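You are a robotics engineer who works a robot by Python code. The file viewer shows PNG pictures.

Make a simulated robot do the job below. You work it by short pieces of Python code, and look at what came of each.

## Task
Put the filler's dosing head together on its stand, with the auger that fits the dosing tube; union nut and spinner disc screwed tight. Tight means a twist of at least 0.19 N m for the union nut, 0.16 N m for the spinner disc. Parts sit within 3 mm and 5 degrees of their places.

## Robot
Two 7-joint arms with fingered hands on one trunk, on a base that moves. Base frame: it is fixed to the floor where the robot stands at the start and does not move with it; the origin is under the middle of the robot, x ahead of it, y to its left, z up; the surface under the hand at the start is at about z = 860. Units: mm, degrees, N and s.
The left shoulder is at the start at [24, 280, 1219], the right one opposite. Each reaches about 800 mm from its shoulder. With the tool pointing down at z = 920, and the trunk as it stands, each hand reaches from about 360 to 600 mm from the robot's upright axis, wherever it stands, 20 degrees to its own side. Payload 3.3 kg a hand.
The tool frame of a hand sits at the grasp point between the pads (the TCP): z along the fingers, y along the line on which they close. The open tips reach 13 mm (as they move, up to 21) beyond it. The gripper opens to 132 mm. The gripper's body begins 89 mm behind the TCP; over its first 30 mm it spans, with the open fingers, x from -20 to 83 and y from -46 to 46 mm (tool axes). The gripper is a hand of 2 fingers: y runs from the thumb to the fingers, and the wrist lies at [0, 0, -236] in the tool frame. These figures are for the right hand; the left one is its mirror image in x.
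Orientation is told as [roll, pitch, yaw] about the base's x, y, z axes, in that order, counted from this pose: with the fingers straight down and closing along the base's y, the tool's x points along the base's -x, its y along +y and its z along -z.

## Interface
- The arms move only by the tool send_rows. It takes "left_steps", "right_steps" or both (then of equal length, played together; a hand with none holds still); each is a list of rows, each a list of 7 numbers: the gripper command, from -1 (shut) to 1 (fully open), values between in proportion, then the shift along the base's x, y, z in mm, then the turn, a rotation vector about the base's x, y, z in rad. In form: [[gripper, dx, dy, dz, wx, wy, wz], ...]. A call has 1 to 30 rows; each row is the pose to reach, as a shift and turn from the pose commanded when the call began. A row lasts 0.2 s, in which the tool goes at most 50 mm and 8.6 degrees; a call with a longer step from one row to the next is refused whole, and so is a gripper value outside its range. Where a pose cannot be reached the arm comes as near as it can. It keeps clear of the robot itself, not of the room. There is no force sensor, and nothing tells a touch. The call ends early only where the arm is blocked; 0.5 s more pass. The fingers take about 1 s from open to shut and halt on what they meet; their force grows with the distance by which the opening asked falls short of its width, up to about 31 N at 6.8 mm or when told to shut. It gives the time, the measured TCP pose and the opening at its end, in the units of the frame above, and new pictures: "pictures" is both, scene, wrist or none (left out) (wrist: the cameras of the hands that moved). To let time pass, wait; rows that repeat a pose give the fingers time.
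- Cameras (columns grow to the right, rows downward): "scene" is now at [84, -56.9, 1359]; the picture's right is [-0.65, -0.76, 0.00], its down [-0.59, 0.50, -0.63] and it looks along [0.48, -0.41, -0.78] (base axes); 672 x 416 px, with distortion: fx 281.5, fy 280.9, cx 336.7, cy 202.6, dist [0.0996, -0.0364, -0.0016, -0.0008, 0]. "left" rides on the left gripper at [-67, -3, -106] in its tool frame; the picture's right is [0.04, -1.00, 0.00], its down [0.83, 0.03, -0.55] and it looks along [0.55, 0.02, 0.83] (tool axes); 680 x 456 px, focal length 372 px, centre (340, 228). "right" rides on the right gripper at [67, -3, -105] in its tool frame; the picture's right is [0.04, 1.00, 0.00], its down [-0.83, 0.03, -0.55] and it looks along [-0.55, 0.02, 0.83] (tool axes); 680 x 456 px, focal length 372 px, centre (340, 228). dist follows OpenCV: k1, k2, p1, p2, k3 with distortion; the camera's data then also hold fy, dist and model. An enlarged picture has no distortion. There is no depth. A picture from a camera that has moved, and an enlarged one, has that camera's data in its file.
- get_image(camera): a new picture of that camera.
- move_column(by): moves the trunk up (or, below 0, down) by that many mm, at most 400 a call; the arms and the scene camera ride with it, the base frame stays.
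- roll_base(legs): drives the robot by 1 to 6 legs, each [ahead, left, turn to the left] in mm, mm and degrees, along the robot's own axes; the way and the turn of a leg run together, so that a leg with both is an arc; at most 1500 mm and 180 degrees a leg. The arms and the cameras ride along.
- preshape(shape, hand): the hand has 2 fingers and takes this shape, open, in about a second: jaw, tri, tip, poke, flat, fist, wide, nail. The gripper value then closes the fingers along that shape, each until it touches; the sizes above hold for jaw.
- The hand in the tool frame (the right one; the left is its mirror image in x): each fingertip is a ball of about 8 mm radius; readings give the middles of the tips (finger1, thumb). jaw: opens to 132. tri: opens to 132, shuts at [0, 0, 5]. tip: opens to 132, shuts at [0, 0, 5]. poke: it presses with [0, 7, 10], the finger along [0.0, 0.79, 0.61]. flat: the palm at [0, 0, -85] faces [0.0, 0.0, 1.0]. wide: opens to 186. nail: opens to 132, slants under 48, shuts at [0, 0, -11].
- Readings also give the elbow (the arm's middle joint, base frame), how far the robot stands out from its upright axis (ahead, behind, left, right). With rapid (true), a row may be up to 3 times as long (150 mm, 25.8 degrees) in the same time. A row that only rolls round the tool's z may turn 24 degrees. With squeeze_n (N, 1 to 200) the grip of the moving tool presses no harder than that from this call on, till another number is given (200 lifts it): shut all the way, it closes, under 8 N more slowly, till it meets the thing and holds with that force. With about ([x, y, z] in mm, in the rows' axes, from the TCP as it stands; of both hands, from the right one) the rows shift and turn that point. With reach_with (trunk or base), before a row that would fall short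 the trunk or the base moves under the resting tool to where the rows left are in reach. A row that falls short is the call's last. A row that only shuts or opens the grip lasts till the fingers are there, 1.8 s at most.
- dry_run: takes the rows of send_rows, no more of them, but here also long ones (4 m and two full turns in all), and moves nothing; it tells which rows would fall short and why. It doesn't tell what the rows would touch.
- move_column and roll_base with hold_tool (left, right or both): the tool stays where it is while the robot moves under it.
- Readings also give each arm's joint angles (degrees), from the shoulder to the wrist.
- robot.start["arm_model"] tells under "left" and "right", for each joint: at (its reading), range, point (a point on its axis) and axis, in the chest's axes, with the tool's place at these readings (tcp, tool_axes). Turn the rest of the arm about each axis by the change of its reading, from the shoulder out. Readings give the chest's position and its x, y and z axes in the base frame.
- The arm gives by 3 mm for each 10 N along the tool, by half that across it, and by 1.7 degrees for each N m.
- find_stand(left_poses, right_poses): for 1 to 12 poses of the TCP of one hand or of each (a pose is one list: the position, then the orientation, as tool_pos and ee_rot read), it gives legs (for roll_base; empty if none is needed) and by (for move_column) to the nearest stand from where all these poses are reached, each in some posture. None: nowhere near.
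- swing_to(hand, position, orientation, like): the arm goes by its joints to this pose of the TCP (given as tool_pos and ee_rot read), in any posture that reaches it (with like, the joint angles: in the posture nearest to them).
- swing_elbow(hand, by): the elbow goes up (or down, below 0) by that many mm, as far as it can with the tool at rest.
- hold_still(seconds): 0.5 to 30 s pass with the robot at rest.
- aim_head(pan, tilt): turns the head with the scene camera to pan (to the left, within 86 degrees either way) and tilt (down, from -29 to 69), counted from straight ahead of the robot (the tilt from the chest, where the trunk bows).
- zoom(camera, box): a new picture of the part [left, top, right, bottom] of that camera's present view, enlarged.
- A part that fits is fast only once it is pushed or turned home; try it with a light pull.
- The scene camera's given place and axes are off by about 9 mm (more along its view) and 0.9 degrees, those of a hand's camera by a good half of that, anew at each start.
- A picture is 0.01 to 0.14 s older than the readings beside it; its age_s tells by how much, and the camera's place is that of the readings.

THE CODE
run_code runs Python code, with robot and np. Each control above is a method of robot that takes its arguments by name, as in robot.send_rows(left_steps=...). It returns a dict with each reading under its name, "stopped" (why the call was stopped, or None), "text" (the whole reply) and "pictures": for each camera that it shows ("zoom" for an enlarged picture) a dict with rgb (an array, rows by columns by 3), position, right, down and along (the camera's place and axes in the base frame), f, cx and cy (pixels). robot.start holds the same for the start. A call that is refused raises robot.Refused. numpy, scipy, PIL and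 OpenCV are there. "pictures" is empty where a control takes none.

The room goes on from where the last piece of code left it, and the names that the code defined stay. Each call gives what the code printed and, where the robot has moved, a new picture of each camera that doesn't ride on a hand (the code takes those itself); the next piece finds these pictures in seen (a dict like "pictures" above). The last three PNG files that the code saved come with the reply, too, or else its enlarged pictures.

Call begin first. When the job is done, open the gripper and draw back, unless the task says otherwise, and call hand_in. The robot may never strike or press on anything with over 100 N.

Request:
begin()

```text
The code runs in /workdir/runs/start0.
time_s: 0.0
left_tool_pos: [280.2, -51.0, 1117.0]
left_ee_rot: [0.1, 0.1, 0.1]
left_gripper_width: 131.9
left_shape: jaw
left_fingertips: [[0.2, 73.8, 4.7], [-0.4, -75.0, 5.0]]
left_joint angles: [149.7, -18.0, -110.7, 85.9, -46.6, 57.1, -63.1]
left_elbow: [171.7, 165.9, 1446.7]
right_tool_pos: [239.9, -252.4, 1080.9]
right_ee_rot: [0.1, 0.1, 0.0]
right_gripper_width: 131.9
right_shape: jaw
right_fingertips: [[-0.1, 74.3, 4.6], [-0.6, -74.5, 5.4]]
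right_joint angles: [-15.2, 146.7, 46.9, 142.5, -47.5, 39.9, 101.2]
right_elbow: [112.8, -423.0, 1456.9]
trunk travel left (down, up): [-500.0, 261.0]
robot x, y, heading: [2.8, 3.0, -0.1]
stands out: [371.0, 280.0, 344.0, 498.0]
chest position: [7.6, -2.0, 1217.4]
chest axes: [[0.9998, 0.0, -0.0222], [0.0, 1.0, 0.0017], [0.0222, -0.0017, 0.9998]]
head pan, tilt: [-40.3, 50.7]
at 0 s; pictures: scene
```

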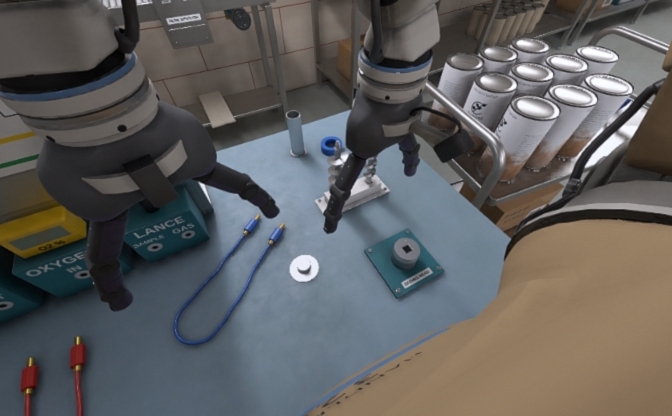

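```python
from PIL import Image
import json
def save(p,name):
    Image.fromarray(np.asarray(p['rgb']).astype(np.uint8)).save(name)
print(robot.start.keys())
print(robot.start['arm_model'])
r=robot.get_image(camera='right'); save(r['pictures']['right'],'r.png'); print({k:v for k,v in r['pictures']['right'].items() if k!='rgb'})
r=robot.get_image(camera='left'); save(r['pictures']['left'],'l.png')
r=robot.zoom(camera='scene',box=[260,90,480,320]); save(r['pictures']['zoom'],'z.png')
print(r['text'])
```

```text
dict_keys(['stopped', 'text', 'time_s', 'left_tool_pos', 'left_ee_rot', 'left_gripper_width', 'left_shape', 'left_fingertips', 'left_joint angles', 'left_elbow', 'right_tool_pos', 'right_ee_rot', 'right_gripper_width', 'right_shape', 'right_fingertips', 'right_joint angles', 'right_elbow', 'trunk travel left (down, up)', 'robot x, y, heading', 'stands out', 'chest position', 'chest axes', 'head pan, tilt', 'pictures', 'arm_model'])
{'left': {'at': [149.74, -18.0, -110.72, 85.92, -46.62, 57.09, -63.12], 'range': [[-66.0, 170.0], [-23.0, 147.0], [-147.0, 147.0], [2.0, 144.0], [-84.0, 84.0], [-115.0, 115.0], [-172.0, 172.0]], 'point': [[17.0, 216.2, 0.5], [17.0, 282.3, 0.4], [58.7, 255.4, 72.3], [160.5, 167.5, 228.1], [212.2, -19.6, 179.6], [266.1, -46.6, 142.5], [267.4, -46.7, 87.5]], 'axis': [[0.0, -1.0, 0.0017], [-0.865, 0.0009, 0.5018], [-0.4772, 0.3077, -0.8232], [0.8639, 0.3358, -0.3753], [-0.4646, 0.2436, -0.8514], [0.452, 0.892, 0.0086], [-0.0237, 0.0024, 0.9997]], 'slides': [False, False, False, False, False, False, False], 'tcp': [271.7, -47.1, -93.8], 'tool_axes': [[-0.9997, 0.0, -0.0237], [0.0, 1.0, -0.0024], [0.0237, -0.0024, -0.9997]]}, 'right': {'at': [-15.17, 146.68, 46.95, 142.48, -47.53, 39.87, 101.23], 'range': [[-66.0, 170.0], [-23.0, 147.0], [-147.0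, 147.0], [2.0, 144.0], [-84.0, 84.0], [-115.0, 115.0], [-172.0, 172.0]], 'point': [[17.0, -212.1, 1.3], [17.0, -278.2, 1.4], [35.9, -326.0, 72.0], [101.7, -420.4, 242.6], [180.6, -256.4, 159.6], [226.4, -247.7, 106.3], [227.7, -247.8, 51.3]], 'axis': [[0.0, -1.0, 0.0017], [-0.9658, 0.0005, 0.2593], [0.2166, -0.5479, 0.808], [-0.6085, 0.5714, 0.5507], [0.7375, 0.1509, 0.6583], [-0.1947, 0.9808, -0.0068], [0.0236, -0.0022, -0.9997]], 'slides': [False, False, False, False, False, False, False], 'tcp': [231.9, -248.2, -130.0], 'tool_axes': [[-0.9997, 0.0, -0.0236], [0.0001, 1.0, -0.0022], [0.0236, -0.0022, -0.9997]]}}
{'position': array([ 171.3, -255.4, 1187.5]), 'right': array([-0.0414,  0.9992,  0.0017]), 'down': array([0.8332, 0.0336, 0.5519]), 'along': array([ 0.5514,  0.0243, -0.8339]), 'f': 371.6, 'cx': 340.0, 'cy': 228.0, 'age_s': 0.044}
1.83 times; it has an f, cx and cy of its own
at 0 s; pictures: r.png, l.png, z.png
```

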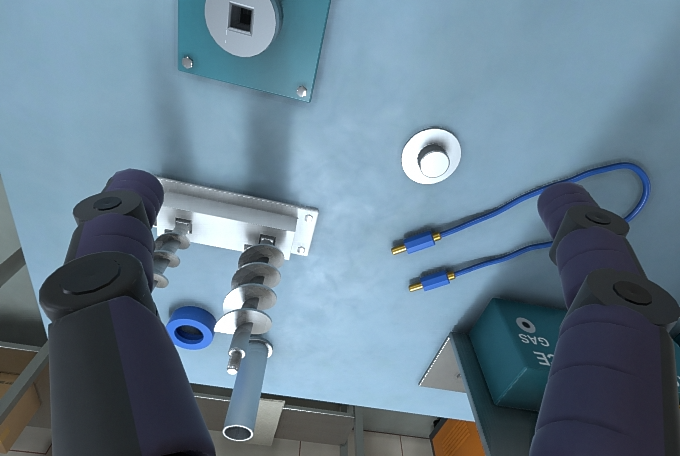

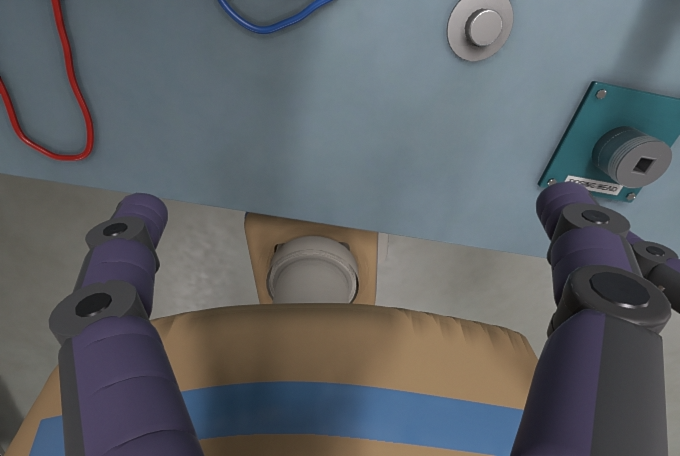

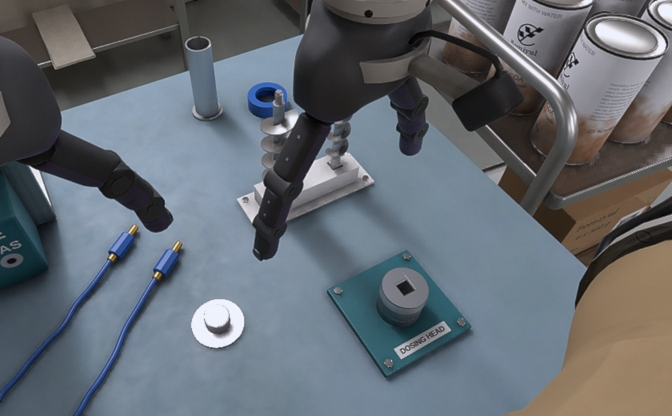

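```python
import cv2
from scipy.spatial.transform import Rotation as Rot
def ray(p,u,v):
    if 'dist' in p and p['dist'] is not None:
        K=np.array([[p['f'],0,p['cx']],[0,p.get('fy',p['f']),p['cy']],[0,0,1]])
        x,y=cv2.undistortPoints(np.array([[[u,v]]],float),K,np.array(p['dist'],float))[0,0]
    else:
        x=(u-p['cx'])/p['f']; y=(v-p['cy'])/p.get('fy',p['f'])
    d=np.array(p['along'])+x*np.array(p['right'])+y*np.array(p['down'])
    return np.array(p['position'],float), d/np.linalg.norm(d)
def onz(p,u,v,z):
    o,d=ray(p,u,v); return o+d*(z-o[2])/d[2]
def proj(p,X):
    X=np.array(X,float)-np.array(p['position']); z=X@np.array(p['along'])
    return np.stack([p['cx']+p['f']*(X@np.array(p['right']))/z, p['cy']+p.get('fy',p['f'])*(X@np.array(p['down']))/z],-1)
def tri(*obs):
    A=np.zeros((3,3));b=np.zeros(3);L=[]
    for p,u,v in obs:
        o,d=ray(p,u,v);M=np.eye(3)-np.outer(d,d);A+=M;b+=M@o;L.append((o,M))
    X=np.linalg.solve(A,b)
    return X,[round(float(np.linalg.norm(M@(X-o))),1) for o,M in L]
np.set_printoptions(precision=2,suppress=True)
R0=robot.get_image(camera='right')['pictures']['right']
L0=robot.get_image(camera='left')['pictures']['left']
S0=robot.get_image(camera='scene')['pictures']['scene']
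print({k:v for k,v in S0.items() if k!='rgb'})
z1=robot.zoom(camera='right',box=[120,160,340,450])['pictures']['zoom'];save(z1,'z1.png')
z2=robot.zoom(camera='left',box=[520,70,680,220])['pictures']['zoom'];save(z2,'z2.png')
z3=robot.zoom(camera='right',box=[380,115,490,195])['pictures']['zoom'];save(z3,'z3.png')
print(tri((R0,433,161),(L0,485,28),(S0,303,264)))
print(tri((R0,241,17),(L0,643,166),(S0,406,249)))
print(tri((R0,302,91),(L0,601,94),(S0,371,251)))
print(tri((R0,238,433),(S0,293,114)))
```

```text
{'position': array([  84. ,  -56.9, 1359. ]), 'right': array([-0.65, -0.76,  0.  ]), 'down': array([-0.59,  0.5 , -0.63]), 'along': array([ 0.48, -0.41, -0.78]), 'f': 281.5, 'cx': 336.7, 'cy': 202.6, 'fy': 280.9, 'dist': array([ 0.1 , -0.04, -0.  , -0.  ,  0.  ]), 'model': 'radial', 'age_s': 0.042}
(array([ 306.74, -167.52,  878.51]), [5.8, 3.4, 3.4])
(array([ 195.93, -317.1 ,  914.79]), [3.4, 1.2, 2.7])
(array([ 248.83, -284.36,  874.05]), [2.9, 2.4, 0.6])
(array([ 588.41, -351.21,  974.17]), [3.0, 3.0])
at 0 s; pictures: z1.png, z2.png, z3.png
```

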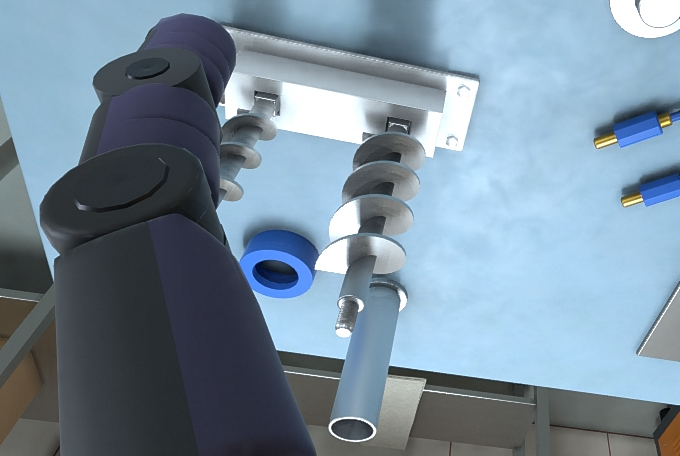

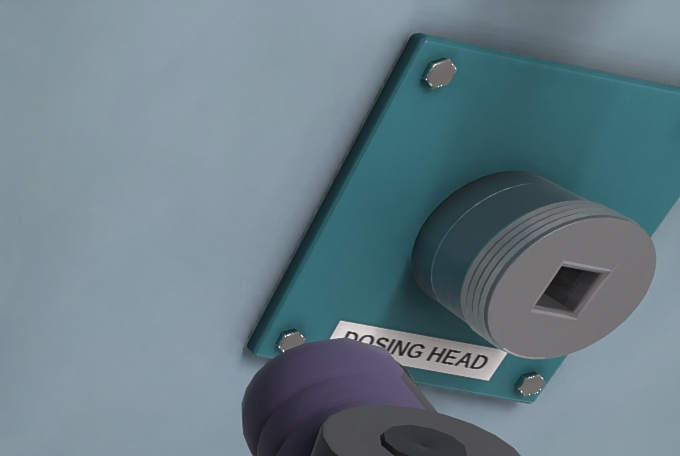

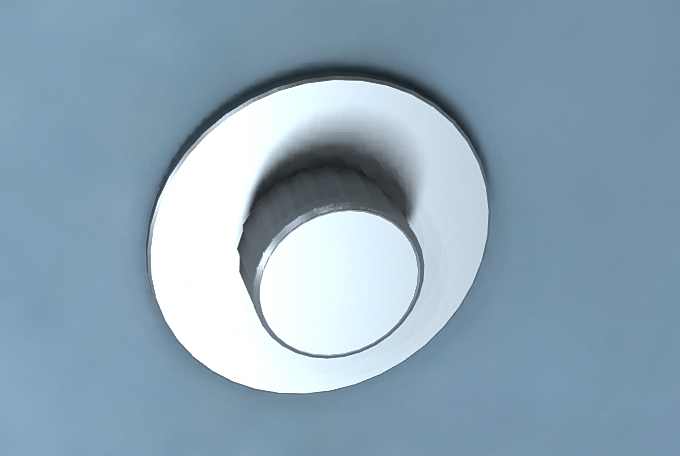

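```python
for uv in [(0,174),(245,212),(380,234),(540,258)]: print('near edge',onz(L0,*uv,860))
for uv in [(497,297),(503,235),(440,175),(350,110),(215,152)]: print('edge S',onz(S0,*uv,860))
for n,uv in dict(nut=(190,330),tubeb=(258,345),rack1=(320,209),rack2=(309,256)).items(): print(n,onz(R0,*uv,870 if n=='nut' else 862))
r=robot.aim_head(pan=-75,tilt=45); save(r['pictures']['scene'],'a.png')
r=robot.aim_head(pan=10,tilt=45); save(r['pictures']['scene'],'b.png')
r=robot.aim_head(pan=-40,tilt=50)
print(r['text'])
```

```text
near edge [189.67 317.95 860.  ]
near edge [131.56  64.62 860.  ]
near edge [ 94.65 -89.62 860.  ]
near edge [  50.3 -288.   860. ]
edge S [  49.36 -395.63  860.  ]
edge S [ 109.51 -522.94  860.  ]
edge S [ 296.72 -569.46  860.  ]
edge S [ 648.17 -589.25  860.  ]
edge S [ 729.79 -187.59  860.  ]
nut [ 541.66 -427.29  870.  ]
tubeb [ 576.81 -346.87  862.  ]
rack1 [ 364.22 -267.18  862.  ]
rack2 [ 424.99 -278.62  862.  ]
time_s: 5.0
left_tool_pos: [280.0, -50.9, 1116.9]
left_ee_rot: [0.1, 0.1, 0.1]
left_gripper_width: 131.9
left_shape: jaw
left_fingertips: [[0.2, 73.8, 4.7], [-0.4, -75.0, 5.0]]
left_joint angles: [149.7, -18.0, -110.7, 85.9, -46.6, 57.2, -63.1]
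left_elbow: [171.7, 165.9, 1446.7]
right_tool_pos: [240.0, -252.2, 1081.1]
right_ee_rot: [0.1, 0.1, 0.0]
right_gripper_width: 131.9
right_shape: jaw
right_fingertips: [[-0.1, 74.3, 4.6], [-0.6, -74.5, 5.4]]
right_joint angles: [-15.2, 146.7, 46.9, 142.4, -47.5, 40.0, 101.2]
right_elbow: [112.8, -423.0, 1456.9]
trunk travel left (down, up): [-500.0, 261.0]
robot x, y, heading: [2.8, 3.0, -0.1]
stands out: [371.0, 280.0, 344.0, 498.0]
chest position: [7.6, -2.0, 1217.4]
chest axes: [[0.9998, 0.0, -0.0222], [0.0, 1.0, 0.0017], [0.0222, -0.0017, 0.9998]]
head pan, tilt: [-40.0, 50.0]
at 5 s; pictures: scene, a.png, b.png
```

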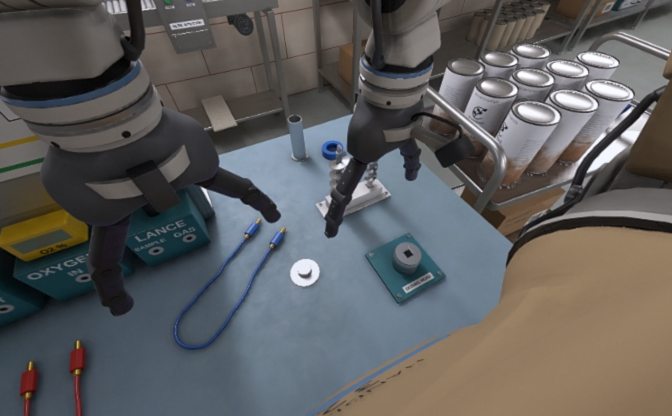

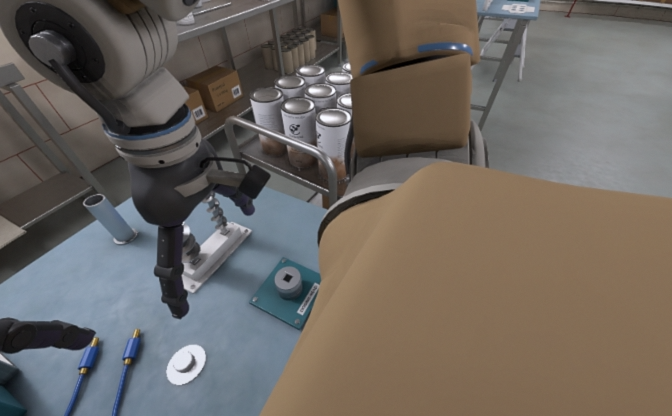

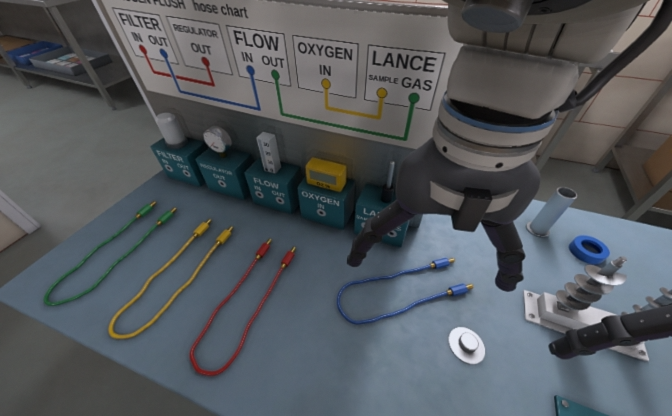

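```python
RREF=np.diag([-1.,1,-1])
def RT(r,p,y): return Rot.from_euler('xyz',[r,p,y],degrees=True).as_matrix()@RREF
def EUL(R): return Rot.from_matrix(R@RREF).as_euler('xyz',degrees=True)
ST={'last':r}
GR={'left':1.0,'right':1.0}
def upd(r):
    if 'right_tool_pos' in r: ST['last']=r
    return r
def pose(h,r=None):
    r=r or ST['last']; return np.array(r[h+'_tool_pos'],float),RT(*r[h+'_ee_rot'])
def brief(r=None,h='right'):
    r=r or ST['last']
    print(h,'t',r['time_s'],'pos',r[h+'_tool_pos'],'rot',r[h+'_ee_rot'],'w',r[h+'_gripper_width'],'q',r[h+'_joint angles'],'stopped',r['stopped'])
def mkrows(dp,rv,g,mm=30,deg=7):
    n=int(max(1,np.ceil(np.linalg.norm(dp)/mm),np.ceil(np.degrees(np.linalg.norm(rv))/deg)))
    return [[g]+list(dp*(i+1)/n)+list(rv*(i+1)/n) for i in range(n)]
def dry(h,pos,R):
    p0,R0_=pose(h); dp=np.array(pos)-p0; rv=Rot.from_matrix(R@R0_.T).as_rotvec()
    rows=mkrows(dp,rv,GR[h],mm=45,deg=8)
    if len(rows)>30: rows=[[GR[h]]+list(dp*(i+1)/30)+list(rv*(i+1)/30) for i in range(30)]
    return robot.dry_run(**{h+'_steps':[[float(x) for x in w] for w in rows]})['text']
for n,p in dict(stand=(196,-317,930),standhi=(196,-317,1150),tube=(582,-349,950),nut=(541,-427,875),aug=(400,-380,980),disc=(307,-168,875)).items():
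    print(n,dry('right',p,RT(0,0,0)));print()
print(robot.find_stand(right_poses=[[196,-317,930,0,0,0],[196,-317,1150,0,0,0],[582,-349,950,0,0,0],[541,-427,875,0,0,0],[307,-168,875,0,0,0]])['text'])
```

```text
stand right hand would fall short: row 1, 2, 3, 4 (row 1: joint 2, 4 at its end (1 is at the shoulder); short by 31.0 mm and 0.0 degrees; the last pose is in reach with the trunk moved by 100.0 mm; with reach_with the robot looks for a place from which the rows are in reach)
right fingertips at the last pose, as now bent (base frame): [[194.0, -242.0, 926.0], [194.0, -390.0, 926.0]]

standhi every row is in reach
right fingertips at the last pose, as now bent (base frame): [[194.0, -242.0, 1146.0], [194.0, -390.0, 1146.0]]

tube right hand would fall short: row 6, 7, 8, 9 (row 6: joint 1, 2, 5 at its end (1 is at the shoulder); short by 32.0 mm and 0.0 degrees; another posture of the arm reaches the last pose; with reach_with the robot looks for a place from which the rows are in reach)
right fingertips at the last pose, as now bent (base frame): [[580.0, -274.0, 946.0], [580.0, -422.0, 946.0]]

nut right hand would fall short: row 7, 8, 9 (row 7: joint 1, 2 at its end (1 is at the shoulder); short by 12.0 mm and 0.0 degrees; another posture of the arm reaches the last pose; with reach_with the robot looks for a place from which the rows are in reach)
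right fingertips at the last pose, as now bent (base frame): [[539.0, -352.0, 871.0], [539.0, -500.0, 871.0]]

aug every row is in reach
right fingertips at the last pose, as now bent (base frame): [[398.0, -305.0, 976.0], [398.0, -453.0, 976.0]]

disc right hand would fall short: row 3, 4, 5, 6 (row 3: joint 1, 2 at its end (1 is at the shoulder); short by 7.0 mm and 0.0 degrees; another posture of the arm reaches the last pose; with reach_with the robot looks for a place from which the rows are in reach)
right fingertips at the last pose, as now bent (base frame): [[305.0, -93.0, 871.0], [305.0, -241.0, 871.0]]

legs: None
by: None
at 5 s; pictures: scene
```

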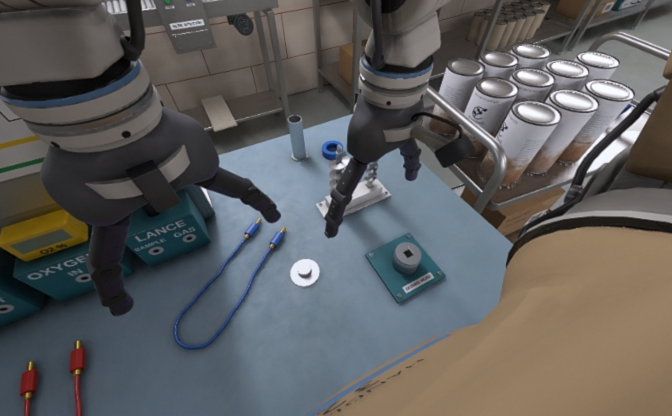

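```python
from scipy.optimize import least_squares
AM=robot.start['arm_model']
def fk_chest(h,q,allpts=False):
    m=AM[h]; R=np.eye(3); t=np.zeros(3); pts=[]
    for i in range(7):
        a=np.array(m['axis'][i]);a=a/np.linalg.norm(a); p=np.array(m['point'][i])
        pts.append(R@p+t)
        Ri=Rot.from_rotvec(a*np.radians(q[i]-m['at'][i])).as_matrix()
        t=R@(p-Ri@p)+t; R=R@Ri
    P=R@np.array(m['tcp'])+t; RR=R@np.array(m['tool_axes']).T
    return (P,RR,pts) if allpts else (P,RR)
def chest(r=None):
    r=r or ST['last']; return np.array(r['chest position']),np.array(r['chest axes']).T
def fk(h,q,ch=None):
    c,C=ch or chest(); P,R,pts=fk_chest(h,q,True); return c+C@P,C@R,[c+C@p for p in pts]
print(fk('right',ST['last']['right_joint angles'])[:2])
def ik(h,pos,R,q0,ch=None,w=0.02):
    rg=np.array(AM[h]['range']); ch=ch or chest(); mid=rg.mean(1); half=(rg[:,1]-rg[:,0])/2
    def f(q):
        P,RR,_=fk(h,q,ch)
        return np.r_[P-pos,Rot.from_matrix(RR@R.T).as_rotvec()*300,w*10*((q-mid)/half)**3]
    s=least_squares(f,np.clip(q0,rg[:,0]+.5,rg[:,1]-.5),bounds=(rg[:,0],rg[:,1]),max_nfev=60)
    return s.x,np.linalg.norm(s.fun[:6]),np.min(np.minimum(s.x-rg[:,0],rg[:,1]-s.x))
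rng=np.random.default_rng(0)
def ikall(h,pos,R,ch=None,n=8):
    rg=np.array(AM[h]['range']);out=[]
    for k in range(n):
        q,e,m=ik(h,np.array(pos,float),R,rng.uniform(rg[:,0],rg[:,1]),ch)
        if e<2 and not any(np.abs(q-o[0]).max()<15 for o in out): out.append((q,e,m))
    return sorted(out,key=lambda o:-o[2])
import time
t=time.time()
for n,p in dict(stand=(196,-317,930),standhi=(196,-317,1150),tube=(582,-349,950),nut=(541,-427,875),aug=(400,-380,980),disc=(307,-168,875)).items():
    print(n)
    for q,e,m in ikall('right',p,RT(0,0,0)): print('  ',q.round(0),round(m),fk('right',q)[2][3].round(0))
print(time.time()-t)
```

```text
(array([ 236.33, -249.94, 1081.87]), array([[-1.,  0., -0.],
       [ 0.,  1., -0.],
       [ 0., -0., -1.]]))
stand
standhi
   [ 10. 138.  36. 141. -61.  60.  81.] 3 [  11. -461. 1447.]
tube
   [ 81.   7.   1.  15.  -1. -95. -96.] 13 [ 314. -317. 1192.]
nut
   [ 63.  16.  12.  32. -27. -96. -83.] 19 [ 283. -368. 1113.]
aug
   [ 126.   45. -130.   98.  -72.   22.   48.] 12 [ 218. -470. 1328.]
   [126. -14. 130. 101.  54.  28.  96.] 9 [ 271. -233. 1369.]
   [-47. 141.  34. 100. -59.  26.  52.] 6 [ 215. -452. 1358.]
disc
   [ 105.   18. -118.  120.  -63.   -0.   98.] 21 [ 304. -347. 1271.]
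10.54880166053772
at 5 s; pictures: none, as the robot has not moved
```

```python
AX={h:np.array(AM[h]['axis'])/np.linalg.norm(AM[h]['axis'],axis=1)[:,None] for h in AM}
PT={h:np.array(AM[h]['point']) for h in AM}
def rod(a,th):
    K=np.array([[0,-a[2],a[1]],[a[2],0,-a[0]],[-a[1],a[0],0]]);return np.eye(3)+np.sin(th)*K+(1-np.cos(th))*K@K
def fkJ(h,q):
    m=AM[h];R=np.eye(3);t=np.zeros(3);pts=np.zeros((7,3));ax=np.zeros((7,3))
    for i in range(7):
        p=PT[h][i];a=AX[h][i];pts[i]=R@p+t;ax[i]=R@a
        Ri=rod(a,np.radians(q[i]-m['at'][i]));t=R@(p-Ri@p)+t;R=R@Ri
    P=R@np.array(m['tcp'])+t;RR=R@np.array(m['tool_axes']).T
    return P,RR,pts,ax
def ikf(h,P,zdir,q0,it=60):
    rg=np.array(AM[h]['range']);mid=rg.mean(1);half=(rg[:,1]-rg[:,0])/2;q=np.array(q0,float)
    for k in range(it):
        p,R,pts,ax=fkJ(h,q)
        J=np.r_[np.cross(ax,p-pts).T,300*np.cross(ax,R[:,2]).T][:,:6]*np.pi/180
        e=np.r_[P-p,300*(zdir-R[:,2])]
        Ji=J.T@np.linalg.inv(J@J.T+0.02*np.eye(6))
        d=np.minimum(q-rg[:,0],rg[:,1]-q)[:6]; g=-np.sign(q-mid)[:6]*6*np.exp(-d/12)
        dq=Ji@e+(np.eye(6)-Ji@J)@g*(1 if k<it-6 else 0)
        s=np.abs(dq).max(); dq=dq*min(1,15/max(s,1e-9))
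        q[:6]=np.clip(q[:6]+dq,rg[:6,0],rg[:6,1])
    return q,np.linalg.norm(e),np.minimum(q-rg[:,0],rg[:,1]-q)[:6].min()
seeds=[[105,18,-118,120,-63,0,0],[63,16,12,32,-27,-96,0],[30,30,0,90,0,-90,0],[60,60,-70,90,-60,-40,0]]
t=time.time()
for dz in [-520,-440,-360,-280,-200]:
    print('dz',dz,' cols y=-600..0')
    for x in [150,200,250,300,350,400,450,500,550,600]:
        row=[]
        for y in [-600,-500,-400,-300,-200,-100,0]:
            best=(-1,-1)
            for i,s in enumerate(seeds[:3]):
                q,e,m=ikf('right',np.array([x,y,dz]),np.array([0,0,-1.]),s,it=30)
                if e<2 and m>best[0]: best=(m,i)
            row.append('  . ' if best[1]<0 else '%3d%s'%(best[0],'abcd'[best[1]]))
        print(x,' '.join(row))
print(time.time()-t)
```

```text
dz -520  cols y=-600..0
150  21a  23a  25a  21a  22c  19a  17c
200  23a  25a  25a  25a  23a  23a  16c
250  26b  26a  26a  25a  24a  25a  12c
300  32b  26a  26a  26a  26a  25a   9c
350  35c  27a  27a  27a  27a  23a   7b
400   .   35b  27a  27a  27a  17a   1b
450   .    9c  36b  30b  24a  12b   . 
500   .    .    .   18c   .    .    . 
550   .    .    .    .    .    .    . 
600   .    .    .    .    .    .    . 
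dz -440  cols y=-600..0
150  18a  21a  10a   3c   6a  14a   1a
200  21a  23a  18a  11a  14a  21a   5a
250  23a  24a  24a  21a  23a  23a   7a
300  24a  25a  25a  24a  24a  24a   8a
350  23a  25a  25a  25a  25a  24a   6a
400  28b  25a  25a  26a  25a  22a   2b
450   .   24b  25a  25a  24a  14a   . 
500   .    .   27b  23b  20b   9b   . 
550   .    .    .    .    .    .    . 
600   .    .    .    .    .    .    . 
dz -360  cols y=-600..0
150   7a   6a   .    .    .    6a   0a
200   5a   5a   5a   .    0a  13a   4a
250   9a   9a  13a   8a  11a  23a   7a
300  14a  13a  16a  20a  22a  23a   9a
350  16a  16a  18a  21a  23a  23a   8a
400  16a  18a  19a  21a  22a  22a   3a
450  23b  18a  19a  21a  21a  18a   . 
500   .   20b  16a  19a  19a   9b   . 
550   .    .   19c  21b  18b   .    . 
600   .    .    .    .    .    .    . 
dz -280  cols y=-600..0
150   4a   0a   .    .    .    .    2a
200   .    .    .    .    .    7a   7a
250   .    .    4a   1a   4a  17a  10a
300   0a   1a   8a  15a  17a  23a  10a
350   5a   7a  11a  17a  21a  22a   9a
400   7a  10a  13a  17a  20a  21a   5a
450   9b  10a  14a  17a  19a  19a   . 
500   .    5b  13a  15a  17a   6a   . 
550   .    .   13b   7b  11b   4b   . 
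600   .    .    .    .    .    .    . 
dz -200  cols y=-600..0
150   .    .    .    .    .    .    9a
200   .    .    .    .    .    6a  12a
250   .    .    0a   1a   4a  16a  13a
300   .    .    3a  13a  17a  23a  12a
350   .    0a   7a  14a  19a  22a  10a
400   .    3a   8a  14a  18a  20a   5a
450   0b   3a   9a  13a  17a  18a   . 
500   .    .    2a  10a  11a   0a   . 
550   .    .    5b   .    2b   4b   . 
600   .    .    .    .    .    .    . 
19.631990432739258
at 5 s; pictures: none, as the robot has not moved
```

```python
def send(h,rows,**kw):
    r=robot.send_rows(**{h+'_steps':[[float(x) for x in w] for w in rows]},**kw); return upd(r)
def goto(h,pos=None,R=None,g=None,mm=30,deg=7,**kw):
    if g is not None: GR[h]=g
    p0,R0_=pose(h)
    dp=np.zeros(3) if pos is None else np.array(pos,float)-p0
    rv=np.zeros(3) if R is None else Rot.from_matrix(R@R0_.T).as_rotvec()
    rows=mkrows(dp,rv,GR[h],mm,deg); n=len(rows); k=int(np.ceil(n/30))
    for j in range(k):
        r=send(h,mkrows(dp/k,rv/k,GR[h],mm,deg),**kw)
        if r['stopped'] or 'short' in r['text']: print('!!',r['text']);break
    return r
upd(robot.move_column(by=170)); brief(); brief(h='left')
print(dry('left',(330,200,1270),RT(0,0,0)))
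```

```text
right t 7.2 pos [239.1, -252.0, 1110.1] rot [0.1, 0.1, 0.0] w 131.9 q [-15.8, 146.6, 47.0, 142.3, -47.7, 39.8, 101.0] stopped the arm was blocked (the scanner: something stands in the trunk's way); the commanded pose is now the measured one
left t 7.2 pos [280.3, -49.4, 1146.2] rot [0.1, 0.1, 0.1] w 131.9 q [150.2, -18.1, -112.2, 86.2, -44.0, 57.7, -61.9] stopped the arm was blocked (the scanner: something stands in the trunk's way); the commanded pose is now the measured one
every row is in reach
left fingertips at the last pose, as now bent (base frame): [[328.0, 274.0, 1266.0], [328.0, 125.0, 1266.0]]
at 7 s; pictures: scene
```

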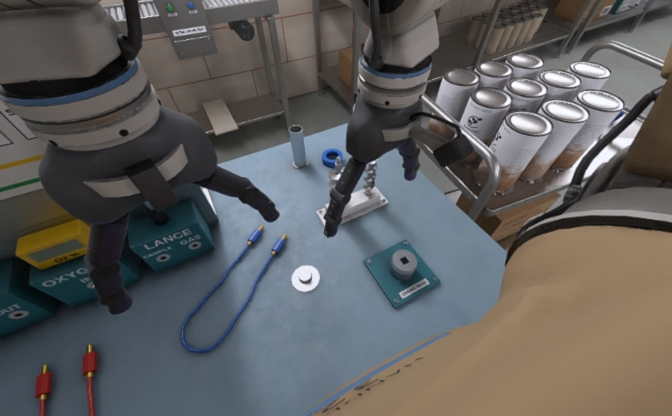

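```python
print(ST['last']['text'])
r=robot.aim_head(pan=85,tilt=30); save(r['pictures']['scene'],'a.png')
r=robot.aim_head(pan=-85,tilt=25); save(r['pictures']['scene'],'b.png')
r=robot.aim_head(pan=-35,tilt=50); upd(r)
r=robot.get_image(camera='left'); save(r['pictures']['left'],'l.png')
```

```text
time_s: 7.2
left_tool_pos: [280.3, -49.4, 1146.2]
left_ee_rot: [0.1, 0.1, 0.1]
left_gripper_width: 131.9
left_shape: jaw
left_fingertips: [[0.2, 73.8, 4.7], [-0.4, -75.0, 5.0]]
left_joint angles: [150.2, -18.1, -112.2, 86.2, -44.0, 57.7, -61.9]
left_elbow: [169.7, 167.7, 1473.3]
right_tool_pos: [239.1, -252.0, 1110.1]
right_ee_rot: [0.1, 0.1, 0.0]
right_gripper_width: 131.9
right_shape: jaw
right_fingertips: [[-0.1, 74.3, 4.6], [-0.6, -74.5, 5.4]]
right_joint angles: [-15.8, 146.6, 47.0, 142.3, -47.7, 39.8, 101.0]
right_elbow: [113.9, -423.1, 1486.4]
trunk travel left (down, up): [-529.0, 232.0]
robot x, y, heading: [2.8, 3.0, -0.1]
stands out: [371.0, 280.0, 344.0, 498.0]
chest position: [5.9, -1.2, 1246.5]
chest axes: [[0.9999, 0.0, -0.0164], [0.0, 1.0, 0.0016], [0.0164, -0.0016, 0.9999]]
head pan, tilt: [-40.0, 50.0]
stopped: the arm was blocked (the scanner: something stands in the trunk's way); the commanded pose is now the measured one
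at 14 s; pictures: scene, a.png, b.png, l.png
```

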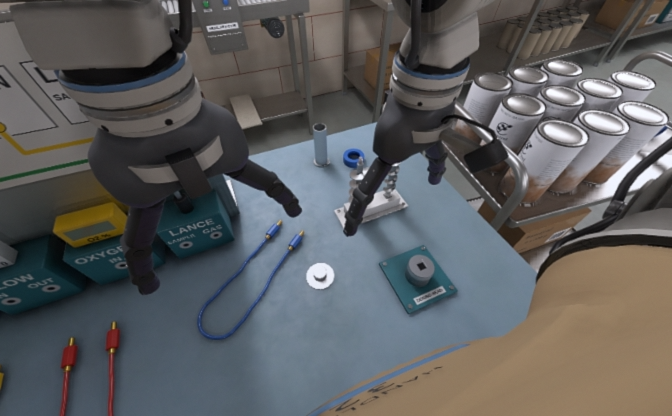

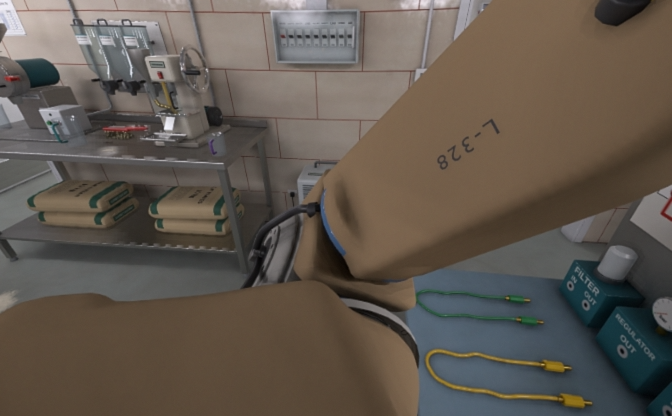

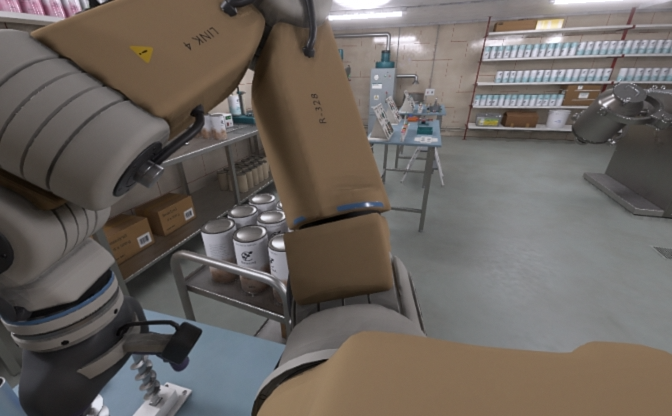

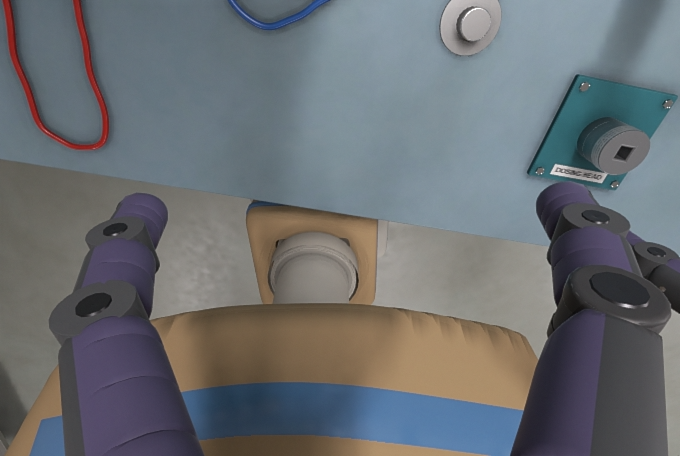

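```python
r=upd(robot.roll_base(legs=[[-120,0,0]])); print(r['text'])
r=upd(robot.move_column(by=130)); print(r['text'])
```

```text
time_s: 16.1
left_tool_pos: [155.8, -51.3, 1145.8]
left_ee_rot: [0.1, 0.1, 0.2]
left_gripper_width: 131.9
left_shape: jaw
left_fingertips: [[0.2, 73.8, 4.7], [-0.4, -75.0, 5.0]]
left_joint angles: [150.2, -18.3, -112.3, 85.9, -44.0, 57.9, -62.0]
left_elbow: [46.0, 166.6, 1475.0]
right_tool_pos: [114.9, -252.0, 1109.6]
right_ee_rot: [0.1, 0.1, 0.1]
right_gripper_width: 131.9
right_shape: jaw
right_fingertips: [[-0.1, 74.3, 4.6], [-0.6, -74.5, 5.4]]
right_joint angles: [-15.8, 146.6, 47.0, 142.1, -47.8, 40.0, 100.8]
right_elbow: [-10.8, -424.5, 1486.9]
trunk travel left (down, up): [-529.0, 232.0]
robot x, y, heading: [-125.0, 1.5, 0.1]
stands out: [371.0, 296.0, 344.0, 498.0]
chest position: [-118.9, -3.0, 1246.6]
chest axes: [[0.9999, 0.0015, -0.0164], [-0.0015, 1.0, 0.0017], [0.0164, -0.0016, 0.9999]]
head pan, tilt: [-35.1, 50.0]
time_s: 18.3
left_tool_pos: [154.2, -51.6, 1274.4]
left_ee_rot: [0.1, 0.1, 0.2]
left_gripper_width: 131.9
left_shape: jaw
left_fingertips: [[0.2, 73.8, 4.7], [-0.4, -75.0, 5.0]]
left_joint angles: [150.0, -18.5, -113.4, 85.8, -42.1, 58.3, -61.3]
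left_elbow: [38.3, 161.1, 1605.2]
right_tool_pos: [115.8, -252.1, 1239.3]
right_ee_rot: [0.1, 0.2, 0.1]
right_gripper_width: 131.9
right_shape: jaw
right_fingertips: [[-0.1, 74.3, 4.6], [-0.6, -74.5, 5.4]]
right_joint angles: [-17.0, 146.7, 47.1, 141.6, -48.1, 39.9, 100.5]
right_elbow: [-11.6, -422.5, 1616.8]
trunk travel left (down, up): [-659.0, 102.0]
robot x, y, heading: [-124.8, 1.5, 0.1]
stands out: [371.0, 296.0, 344.0, 498.0]
chest position: [-120.7, -1.7, 1376.3]
chest axes: [[1.0, 0.0015, -0.0043], [-0.0015, 1.0, 0.0017], [0.0043, -0.0017, 1.0]]
head pan, tilt: [-35.1, 50.0]
at 18 s; pictures: scene
```

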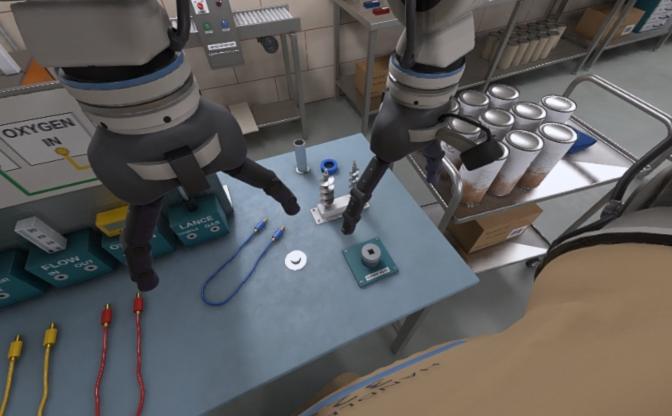

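```python
goto('left',(220,230,1230),RT(0,0,0)); brief(h='left')
P=np.array([230,-200,1200.])
for q,e,m in ikall('right',P,RT(0,0,0),n=10): print('  ',q.round(0),round(m),fk('right',q)[2][3].round(0))
```

```text
left t 21.3 pos [219.4, 229.4, 1230.6] rot [0.1, 0.1, 0.2] w 131.9 q [143.0, 26.0, -127.0, 115.1, -61.3, 37.8, -96.8] stopped None
   [ 132.   24. -119.  112.  -66.   31.   85.] 18 [ 113. -372. 1550.]
at 21 s; pictures: scene
```

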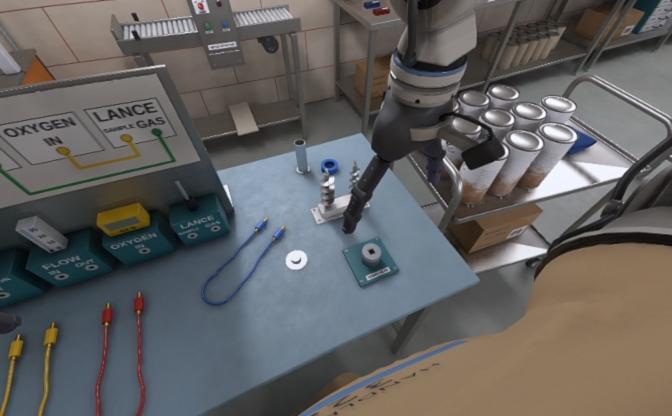

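```python
try:
    r=upd(robot.swing_to(hand='right',position=[230,-200,1200],orientation=[0,0,0],like=[132,24,-119,112,-66,31,85])); print(r['text'])
except robot.Refused as e: print('refused',e)
```

```text
refused it found no way there; nothing moved
at 21 s; pictures: scene
```

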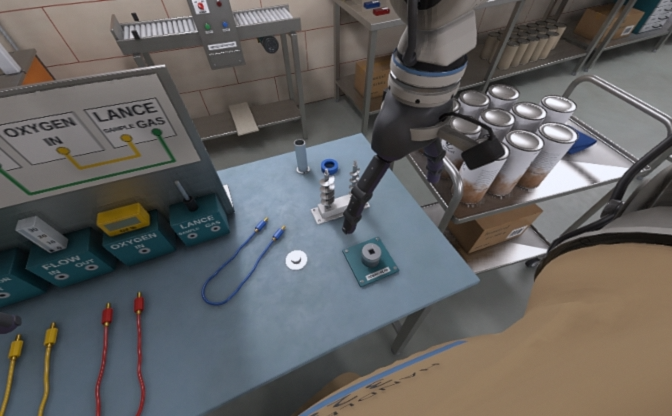

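```python
q0=np.array(ST['last']['right_joint angles'])
for q in [q0,[-10,120,35,125,-70,30,90],[0,95,20,115,-78,20,80],[60,90,-40,115,-78,20,80],[120,80,-100,115,-75,20,80],[125,50,-110,115,-70,25,85],[132,24,-119,112,-66,31,85]]:
    P,R,pts=fk('right',q); print(np.array(q),P.round(0),EUL(R).round(0),pts[3].round(0))
```

```text
[-16.7 146.5  47.  141.7 -48.3  40.  100.3] [ 112. -249. 1241.] [-0. -0.  0.] [ -11. -422. 1615.]
[-10 120  35 125 -70  30  90] [ 209. -366. 1269.] [ 16.  -8. -33.] [ -52. -522. 1530.]
[  0  95  20 115 -78  20  80] [ 221. -428. 1202.] [ 28.   0. -48.] [ -76. -568. 1412.]
[ 60  90 -40 115 -78  20  80] [ 221. -413. 1189.] [ 31.   4. -48.] [ -76. -570. 1387.]
[ 120   80 -100  115  -75   20   80] [ 249. -369. 1207.] [ 30.  -0. -38.] [ -32. -560. 1412.]
[ 125   50 -110  115  -70   25   85] [ 246. -254. 1202.] [ 16.  -0. -16.] [  73. -484. 1488.]
[ 132   24 -119  112  -66   31   85] [ 231. -201. 1200.] [ 0. -0.  0.] [ 112. -374. 1551.]
at 21 s; pictures: none, as the robot has not moved
```

```python
def swingq(h,q):
    P,R,pts=fk(h,q)
    try:
        r=upd(robot.swing_to(hand=h,position=[float(x) for x in P],orientation=[float(x) for x in EUL(R)],like=[float(x) for x in q])); brief(h=h); return True
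    except robot.Refused as e: print('refused',e); return False
for q in [[0,95,20,115,-72,20,80],[60,90,-40,115,-72,20,80],[120,80,-100,115,-72,20,80],[132,24,-119,112,-66,31,85]]:
    if not swingq('right',q): break
```

```text
right t 23.9 pos [243.3, -415.4, 1218.1] rot [33.4, -1.6, -46.4] w 131.9 q [3.5, 94.9, 17.2, 116.1, -72.2, 20.0, 80.8] stopped None
right t 26.0 pos [244.9, -401.4, 1209.1] rot [36.8, 2.0, -46.6] w 131.9 q [30.4, 90.4, -10.1, 116.0, -71.7, 20.0, 81.3] stopped None
right t 28.7 pos [259.4, -361.6, 1216.0] rot [33.1, -1.3, -37.8] w 131.9 q [111.5, 80.5, -90.0, 115.9, -74.0, 19.1, 80.3] stopped None
right t 31.5 pos [231.5, -202.7, 1205.1] rot [0.2, -0.5, 0.2] w 131.9 q [131.5, 24.9, -116.2, 112.7, -68.7, 30.9, 85.1] stopped None
at 31 s; pictures: scene
```

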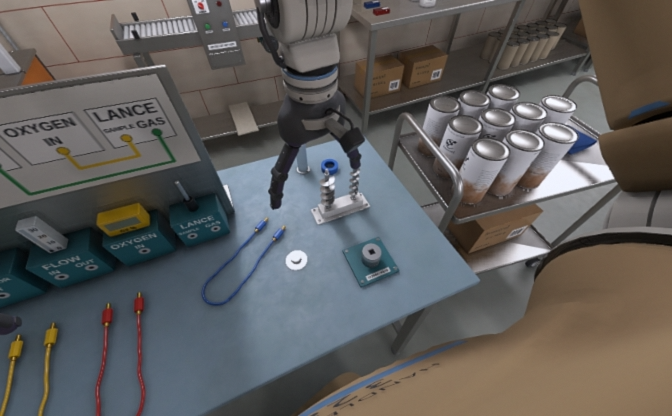

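```python
VIEWS={}
def snap(name,h='right',box=None,show=True):
    r=robot.get_image(camera=h) if box is None else robot.zoom(camera=h,box=[float(b) for b in box])
    p=dict(r['pictures'][h if box is None else 'zoom'])
    if h!='scene':
        rr=r if h+'_tool_pos' in r else ST['last']
        p['tool']=pose(h,rr)
    p['hand']=h
    VIEWS[name]=p
    if show: save(p,name+'.png')
    return p
def mont(names,out,cols=2,scale=1):
    ims=[VIEWS[n]['rgb'] if isinstance(n,str) else n for n in names]
    while len(ims)%cols: ims.append(np.zeros_like(ims[0]))
    M=np.vstack([np.hstack(ims[i:i+cols]) for i in range(0,len(ims),cols)])
    if scale!=1: M=cv2.resize(M,None,fx=scale,fy=scale,interpolation=cv2.INTER_AREA)
    Image.fromarray(M.astype(np.uint8)).save(out)
goto('right',(196,-317,1100),RT(0,0,0)); 
for i,(y,z) in enumerate([(0,1010),(-60,990),(60,990),(120,1010),(180,990),(230,1010)]):
    if i==2: goto('right',(196,-317,z),RT(0,0,0),deg=15)
    goto('right',(196,-317,z),RT(0,0,y),deg=8); brief(); snap('c%d'%i,show=False)
mont(['c0','c1','c2','c3'],'m1.png'); mont(['c4','c5'],'m2.png')
print(robot.get_image(camera='right').keys())
```

```text
right t 35.2 pos [195.7, -321.6, 1009.2] rot [-0.2, 0.1, 0.3] w 131.9 q [103.9, 46.6, -126.3, 118.8, -62.7, -3.9, 68.0] stopped None
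right t 37.3 pos [197.0, -313.8, 990.1] rot [-0.1, -0.1, -60.4] w 131.9 q [95.9, 46.7, -119.5, 116.3, -65.6, -7.5, 127.4] stopped None
right t 40.6 pos [195.4, -318.1, 988.9] rot [0.2, 0.0, 59.8] w 131.9 q [100.1, 46.2, -125.6, 117.0, -61.5, -6.2, 7.4] stopped None
right t 42.6 pos [195.4, -317.5, 1009.2] rot [0.0, -0.1, 120.4] w 131.9 q [104.5, 46.8, -125.2, 119.7, -63.7, -3.2, -51.2] stopped None
right t 44.6 pos [197.1, -315.9, 990.5] rot [0.0, -0.1, 179.9] w 131.9 q [100.3, 45.8, -125.0, 116.8, -62.0, -5.8, -112.4] stopped None
right t 46.3 pos [195.6, -318.4, 1010.9] rot [-0.4, -0.1, -130.2] w 131.9 q [104.9, 46.5, -126.4, 119.2, -62.7, -3.0, -161.0] stopped None
dict_keys(['stopped', 'text', 'taken', 'pictures'])
at 46 s; pictures: scene, m1.png, m2.png
```

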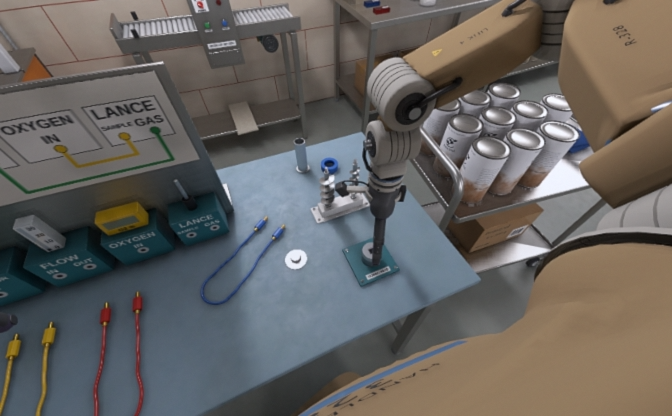

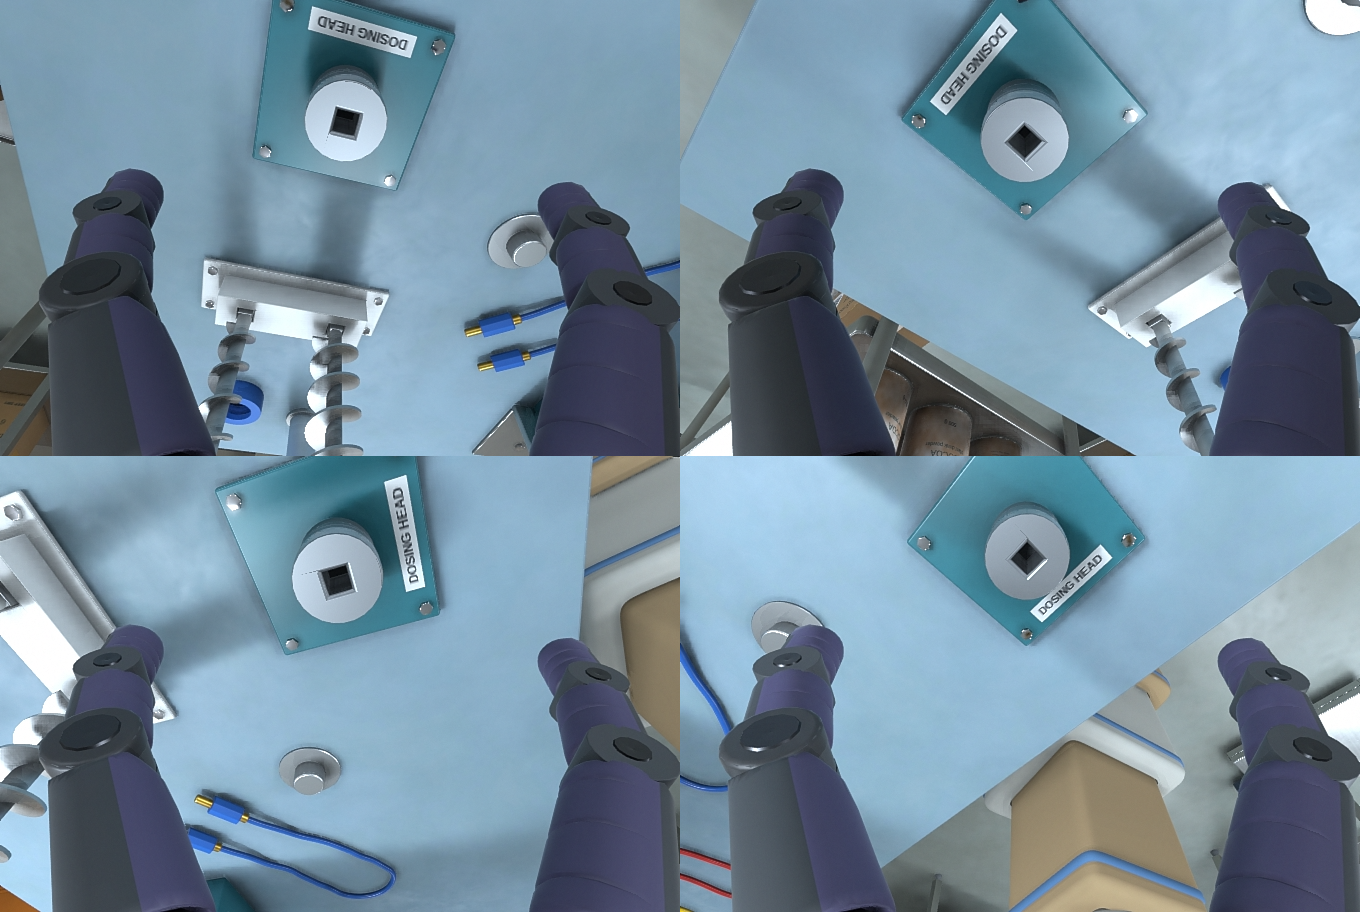

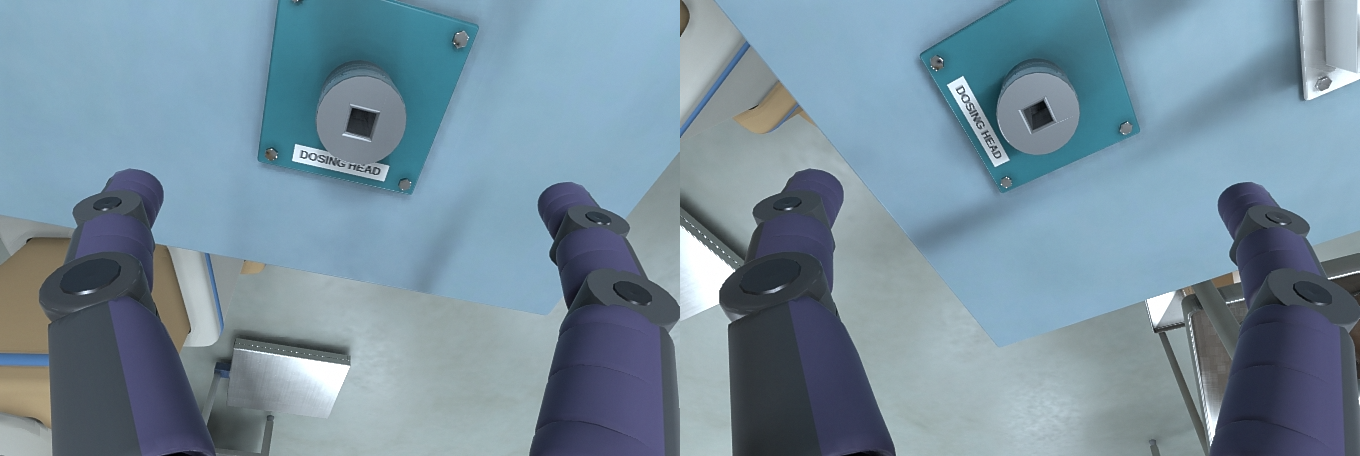

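```python
CAL={'right':np.zeros(6),'left':np.zeros(6)}
def cam(p,cal=None):
    """corrected camera: rotation (cols right,down,along) and position"""
    Rc=np.array([p['right'],p['down'],p['along']],float).T; U,_,Vt=np.linalg.svd(Rc); Rc=U@Vt
    o=np.array(p['position'],float)
    c=CAL.get(p.get('hand'),np.zeros(6)) if cal is None else cal
    if 'tool' in p:
        T=p['tool'][1]
        o=o+T@c[:3]; Rc=T@Rot.from_rotvec(np.radians(c[3:])).as_matrix()@T.T@Rc
    return o,Rc
def cp(p,cal=None):
    if isinstance(p,str): p=VIEWS[p]
    o,Rc=cam(p,cal); q=dict(p); q.update(position=o,right=Rc[:,0],down=Rc[:,1],along=Rc[:,2]); return q
OBS={'c0':dict(A=(288,5),B=(438,46),C=(390,181),D=(265,151),S=(345,123),K=(526,251),N=(213,270)),
'c1':dict(D=(346,209),C=(451,115),A=(239,121),S=(345,141),N=(418,310)),
'c2':dict(B=(426,152),C=(292,189),D=(234,46),S=(337,124),K=(309,325),N=(12,56)),
'c3':dict(B=(347,178),A=(449,84),C=(244,87),S=(347,101)),
'c4':dict(B=(271,154),A=(404,185),D=(460,39),S=(361,122)),
'c5':dict(B=(257,63),A=(326,182),D=(446,128),S=(360,114),N=(644,83))}
names=sorted({k for o in OBS.values() for k in o})
X0=np.array([tri(*[(VIEWS[v],*o[k]) for v,o in OBS.items() if k in o])[0] for k in names])
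def res(x):
    out=[]
    for v,o in OBS.items():
        q=cp(v,x[:6])
        for k,uv in o.items(): out+=list(proj(q,x[6:].reshape(-1,3)[names.index(k)])-uv)
    return np.r_[out,x[:3]/4,x[3:6]/0.5]
s=least_squares(res,np.r_[np.zeros(6),X0.ravel()],loss='soft_l1')
print(s.x[:6]);print(dict(zip(names,s.x[6:].reshape(-1,3).round(1).tolist())));print(s.fun.round(1))
for v in OBS:
    p=VIEWS[v];T=p['tool'];print(T[1].T@(p['position']-T[0]),T[1].T@p['along'])
```

```text
[-2.9  -4.49  0.48 -0.08 -0.52 -0.11]
{'A': [145.6, -357.6, 870.8], 'B': [163.0, -268.5, 868.5], 'C': [253.3, -286.5, 868.8], 'D': [235.0, -376.5, 868.6], 'K': [306.6, -171.8, 877.2], 'N': [351.7, -431.4, 862.6], 'S': [199.5, -322.8, 906.1]}
[-0.4 -1.7  0.6 -0.7  0.2 -0.5 -0.1  0.1  0.1 -1.3  0.1  0.3 -0.9  0.6
 -0.1 -0.5 -0.5  0.5  0.3  0.4 -0.1  0.4  5.  -0.3  0.5  0.5  0.4 -0.1
  0.5  0.5 -0.   0.3  0.2 -0.3  0.5 -0.3 -2.1 -0.3 -3.3  1.4 -2.6  0.1
 -2.6  0.3  0.5 -0.2  0.6 -0.5  1.  -0.7  0.6 -1.7  0.6  0.5  0.1  0.2
 -0.5  0.5 -1.1  1.3 -0.   0.3 -0.7 -1.1  0.1 -0.2 -1.  -0.2]
[  66.39   -2.42 -104.48] [-0.55  0.02  0.83]
[  66.36   -3.55 -105.71] [-0.55  0.02  0.83]
[  67.59   -2.98 -105.81] [-0.55  0.02  0.83]
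[  66.53   -1.67 -105.82] [-0.55  0.02  0.83]
[  66.01   -2.22 -105.52] [-0.55  0.02  0.83]
[  67.11   -2.75 -106.2 ] [-0.55  0.02  0.83]
at 46 s; pictures: none, as the robot has not moved
```

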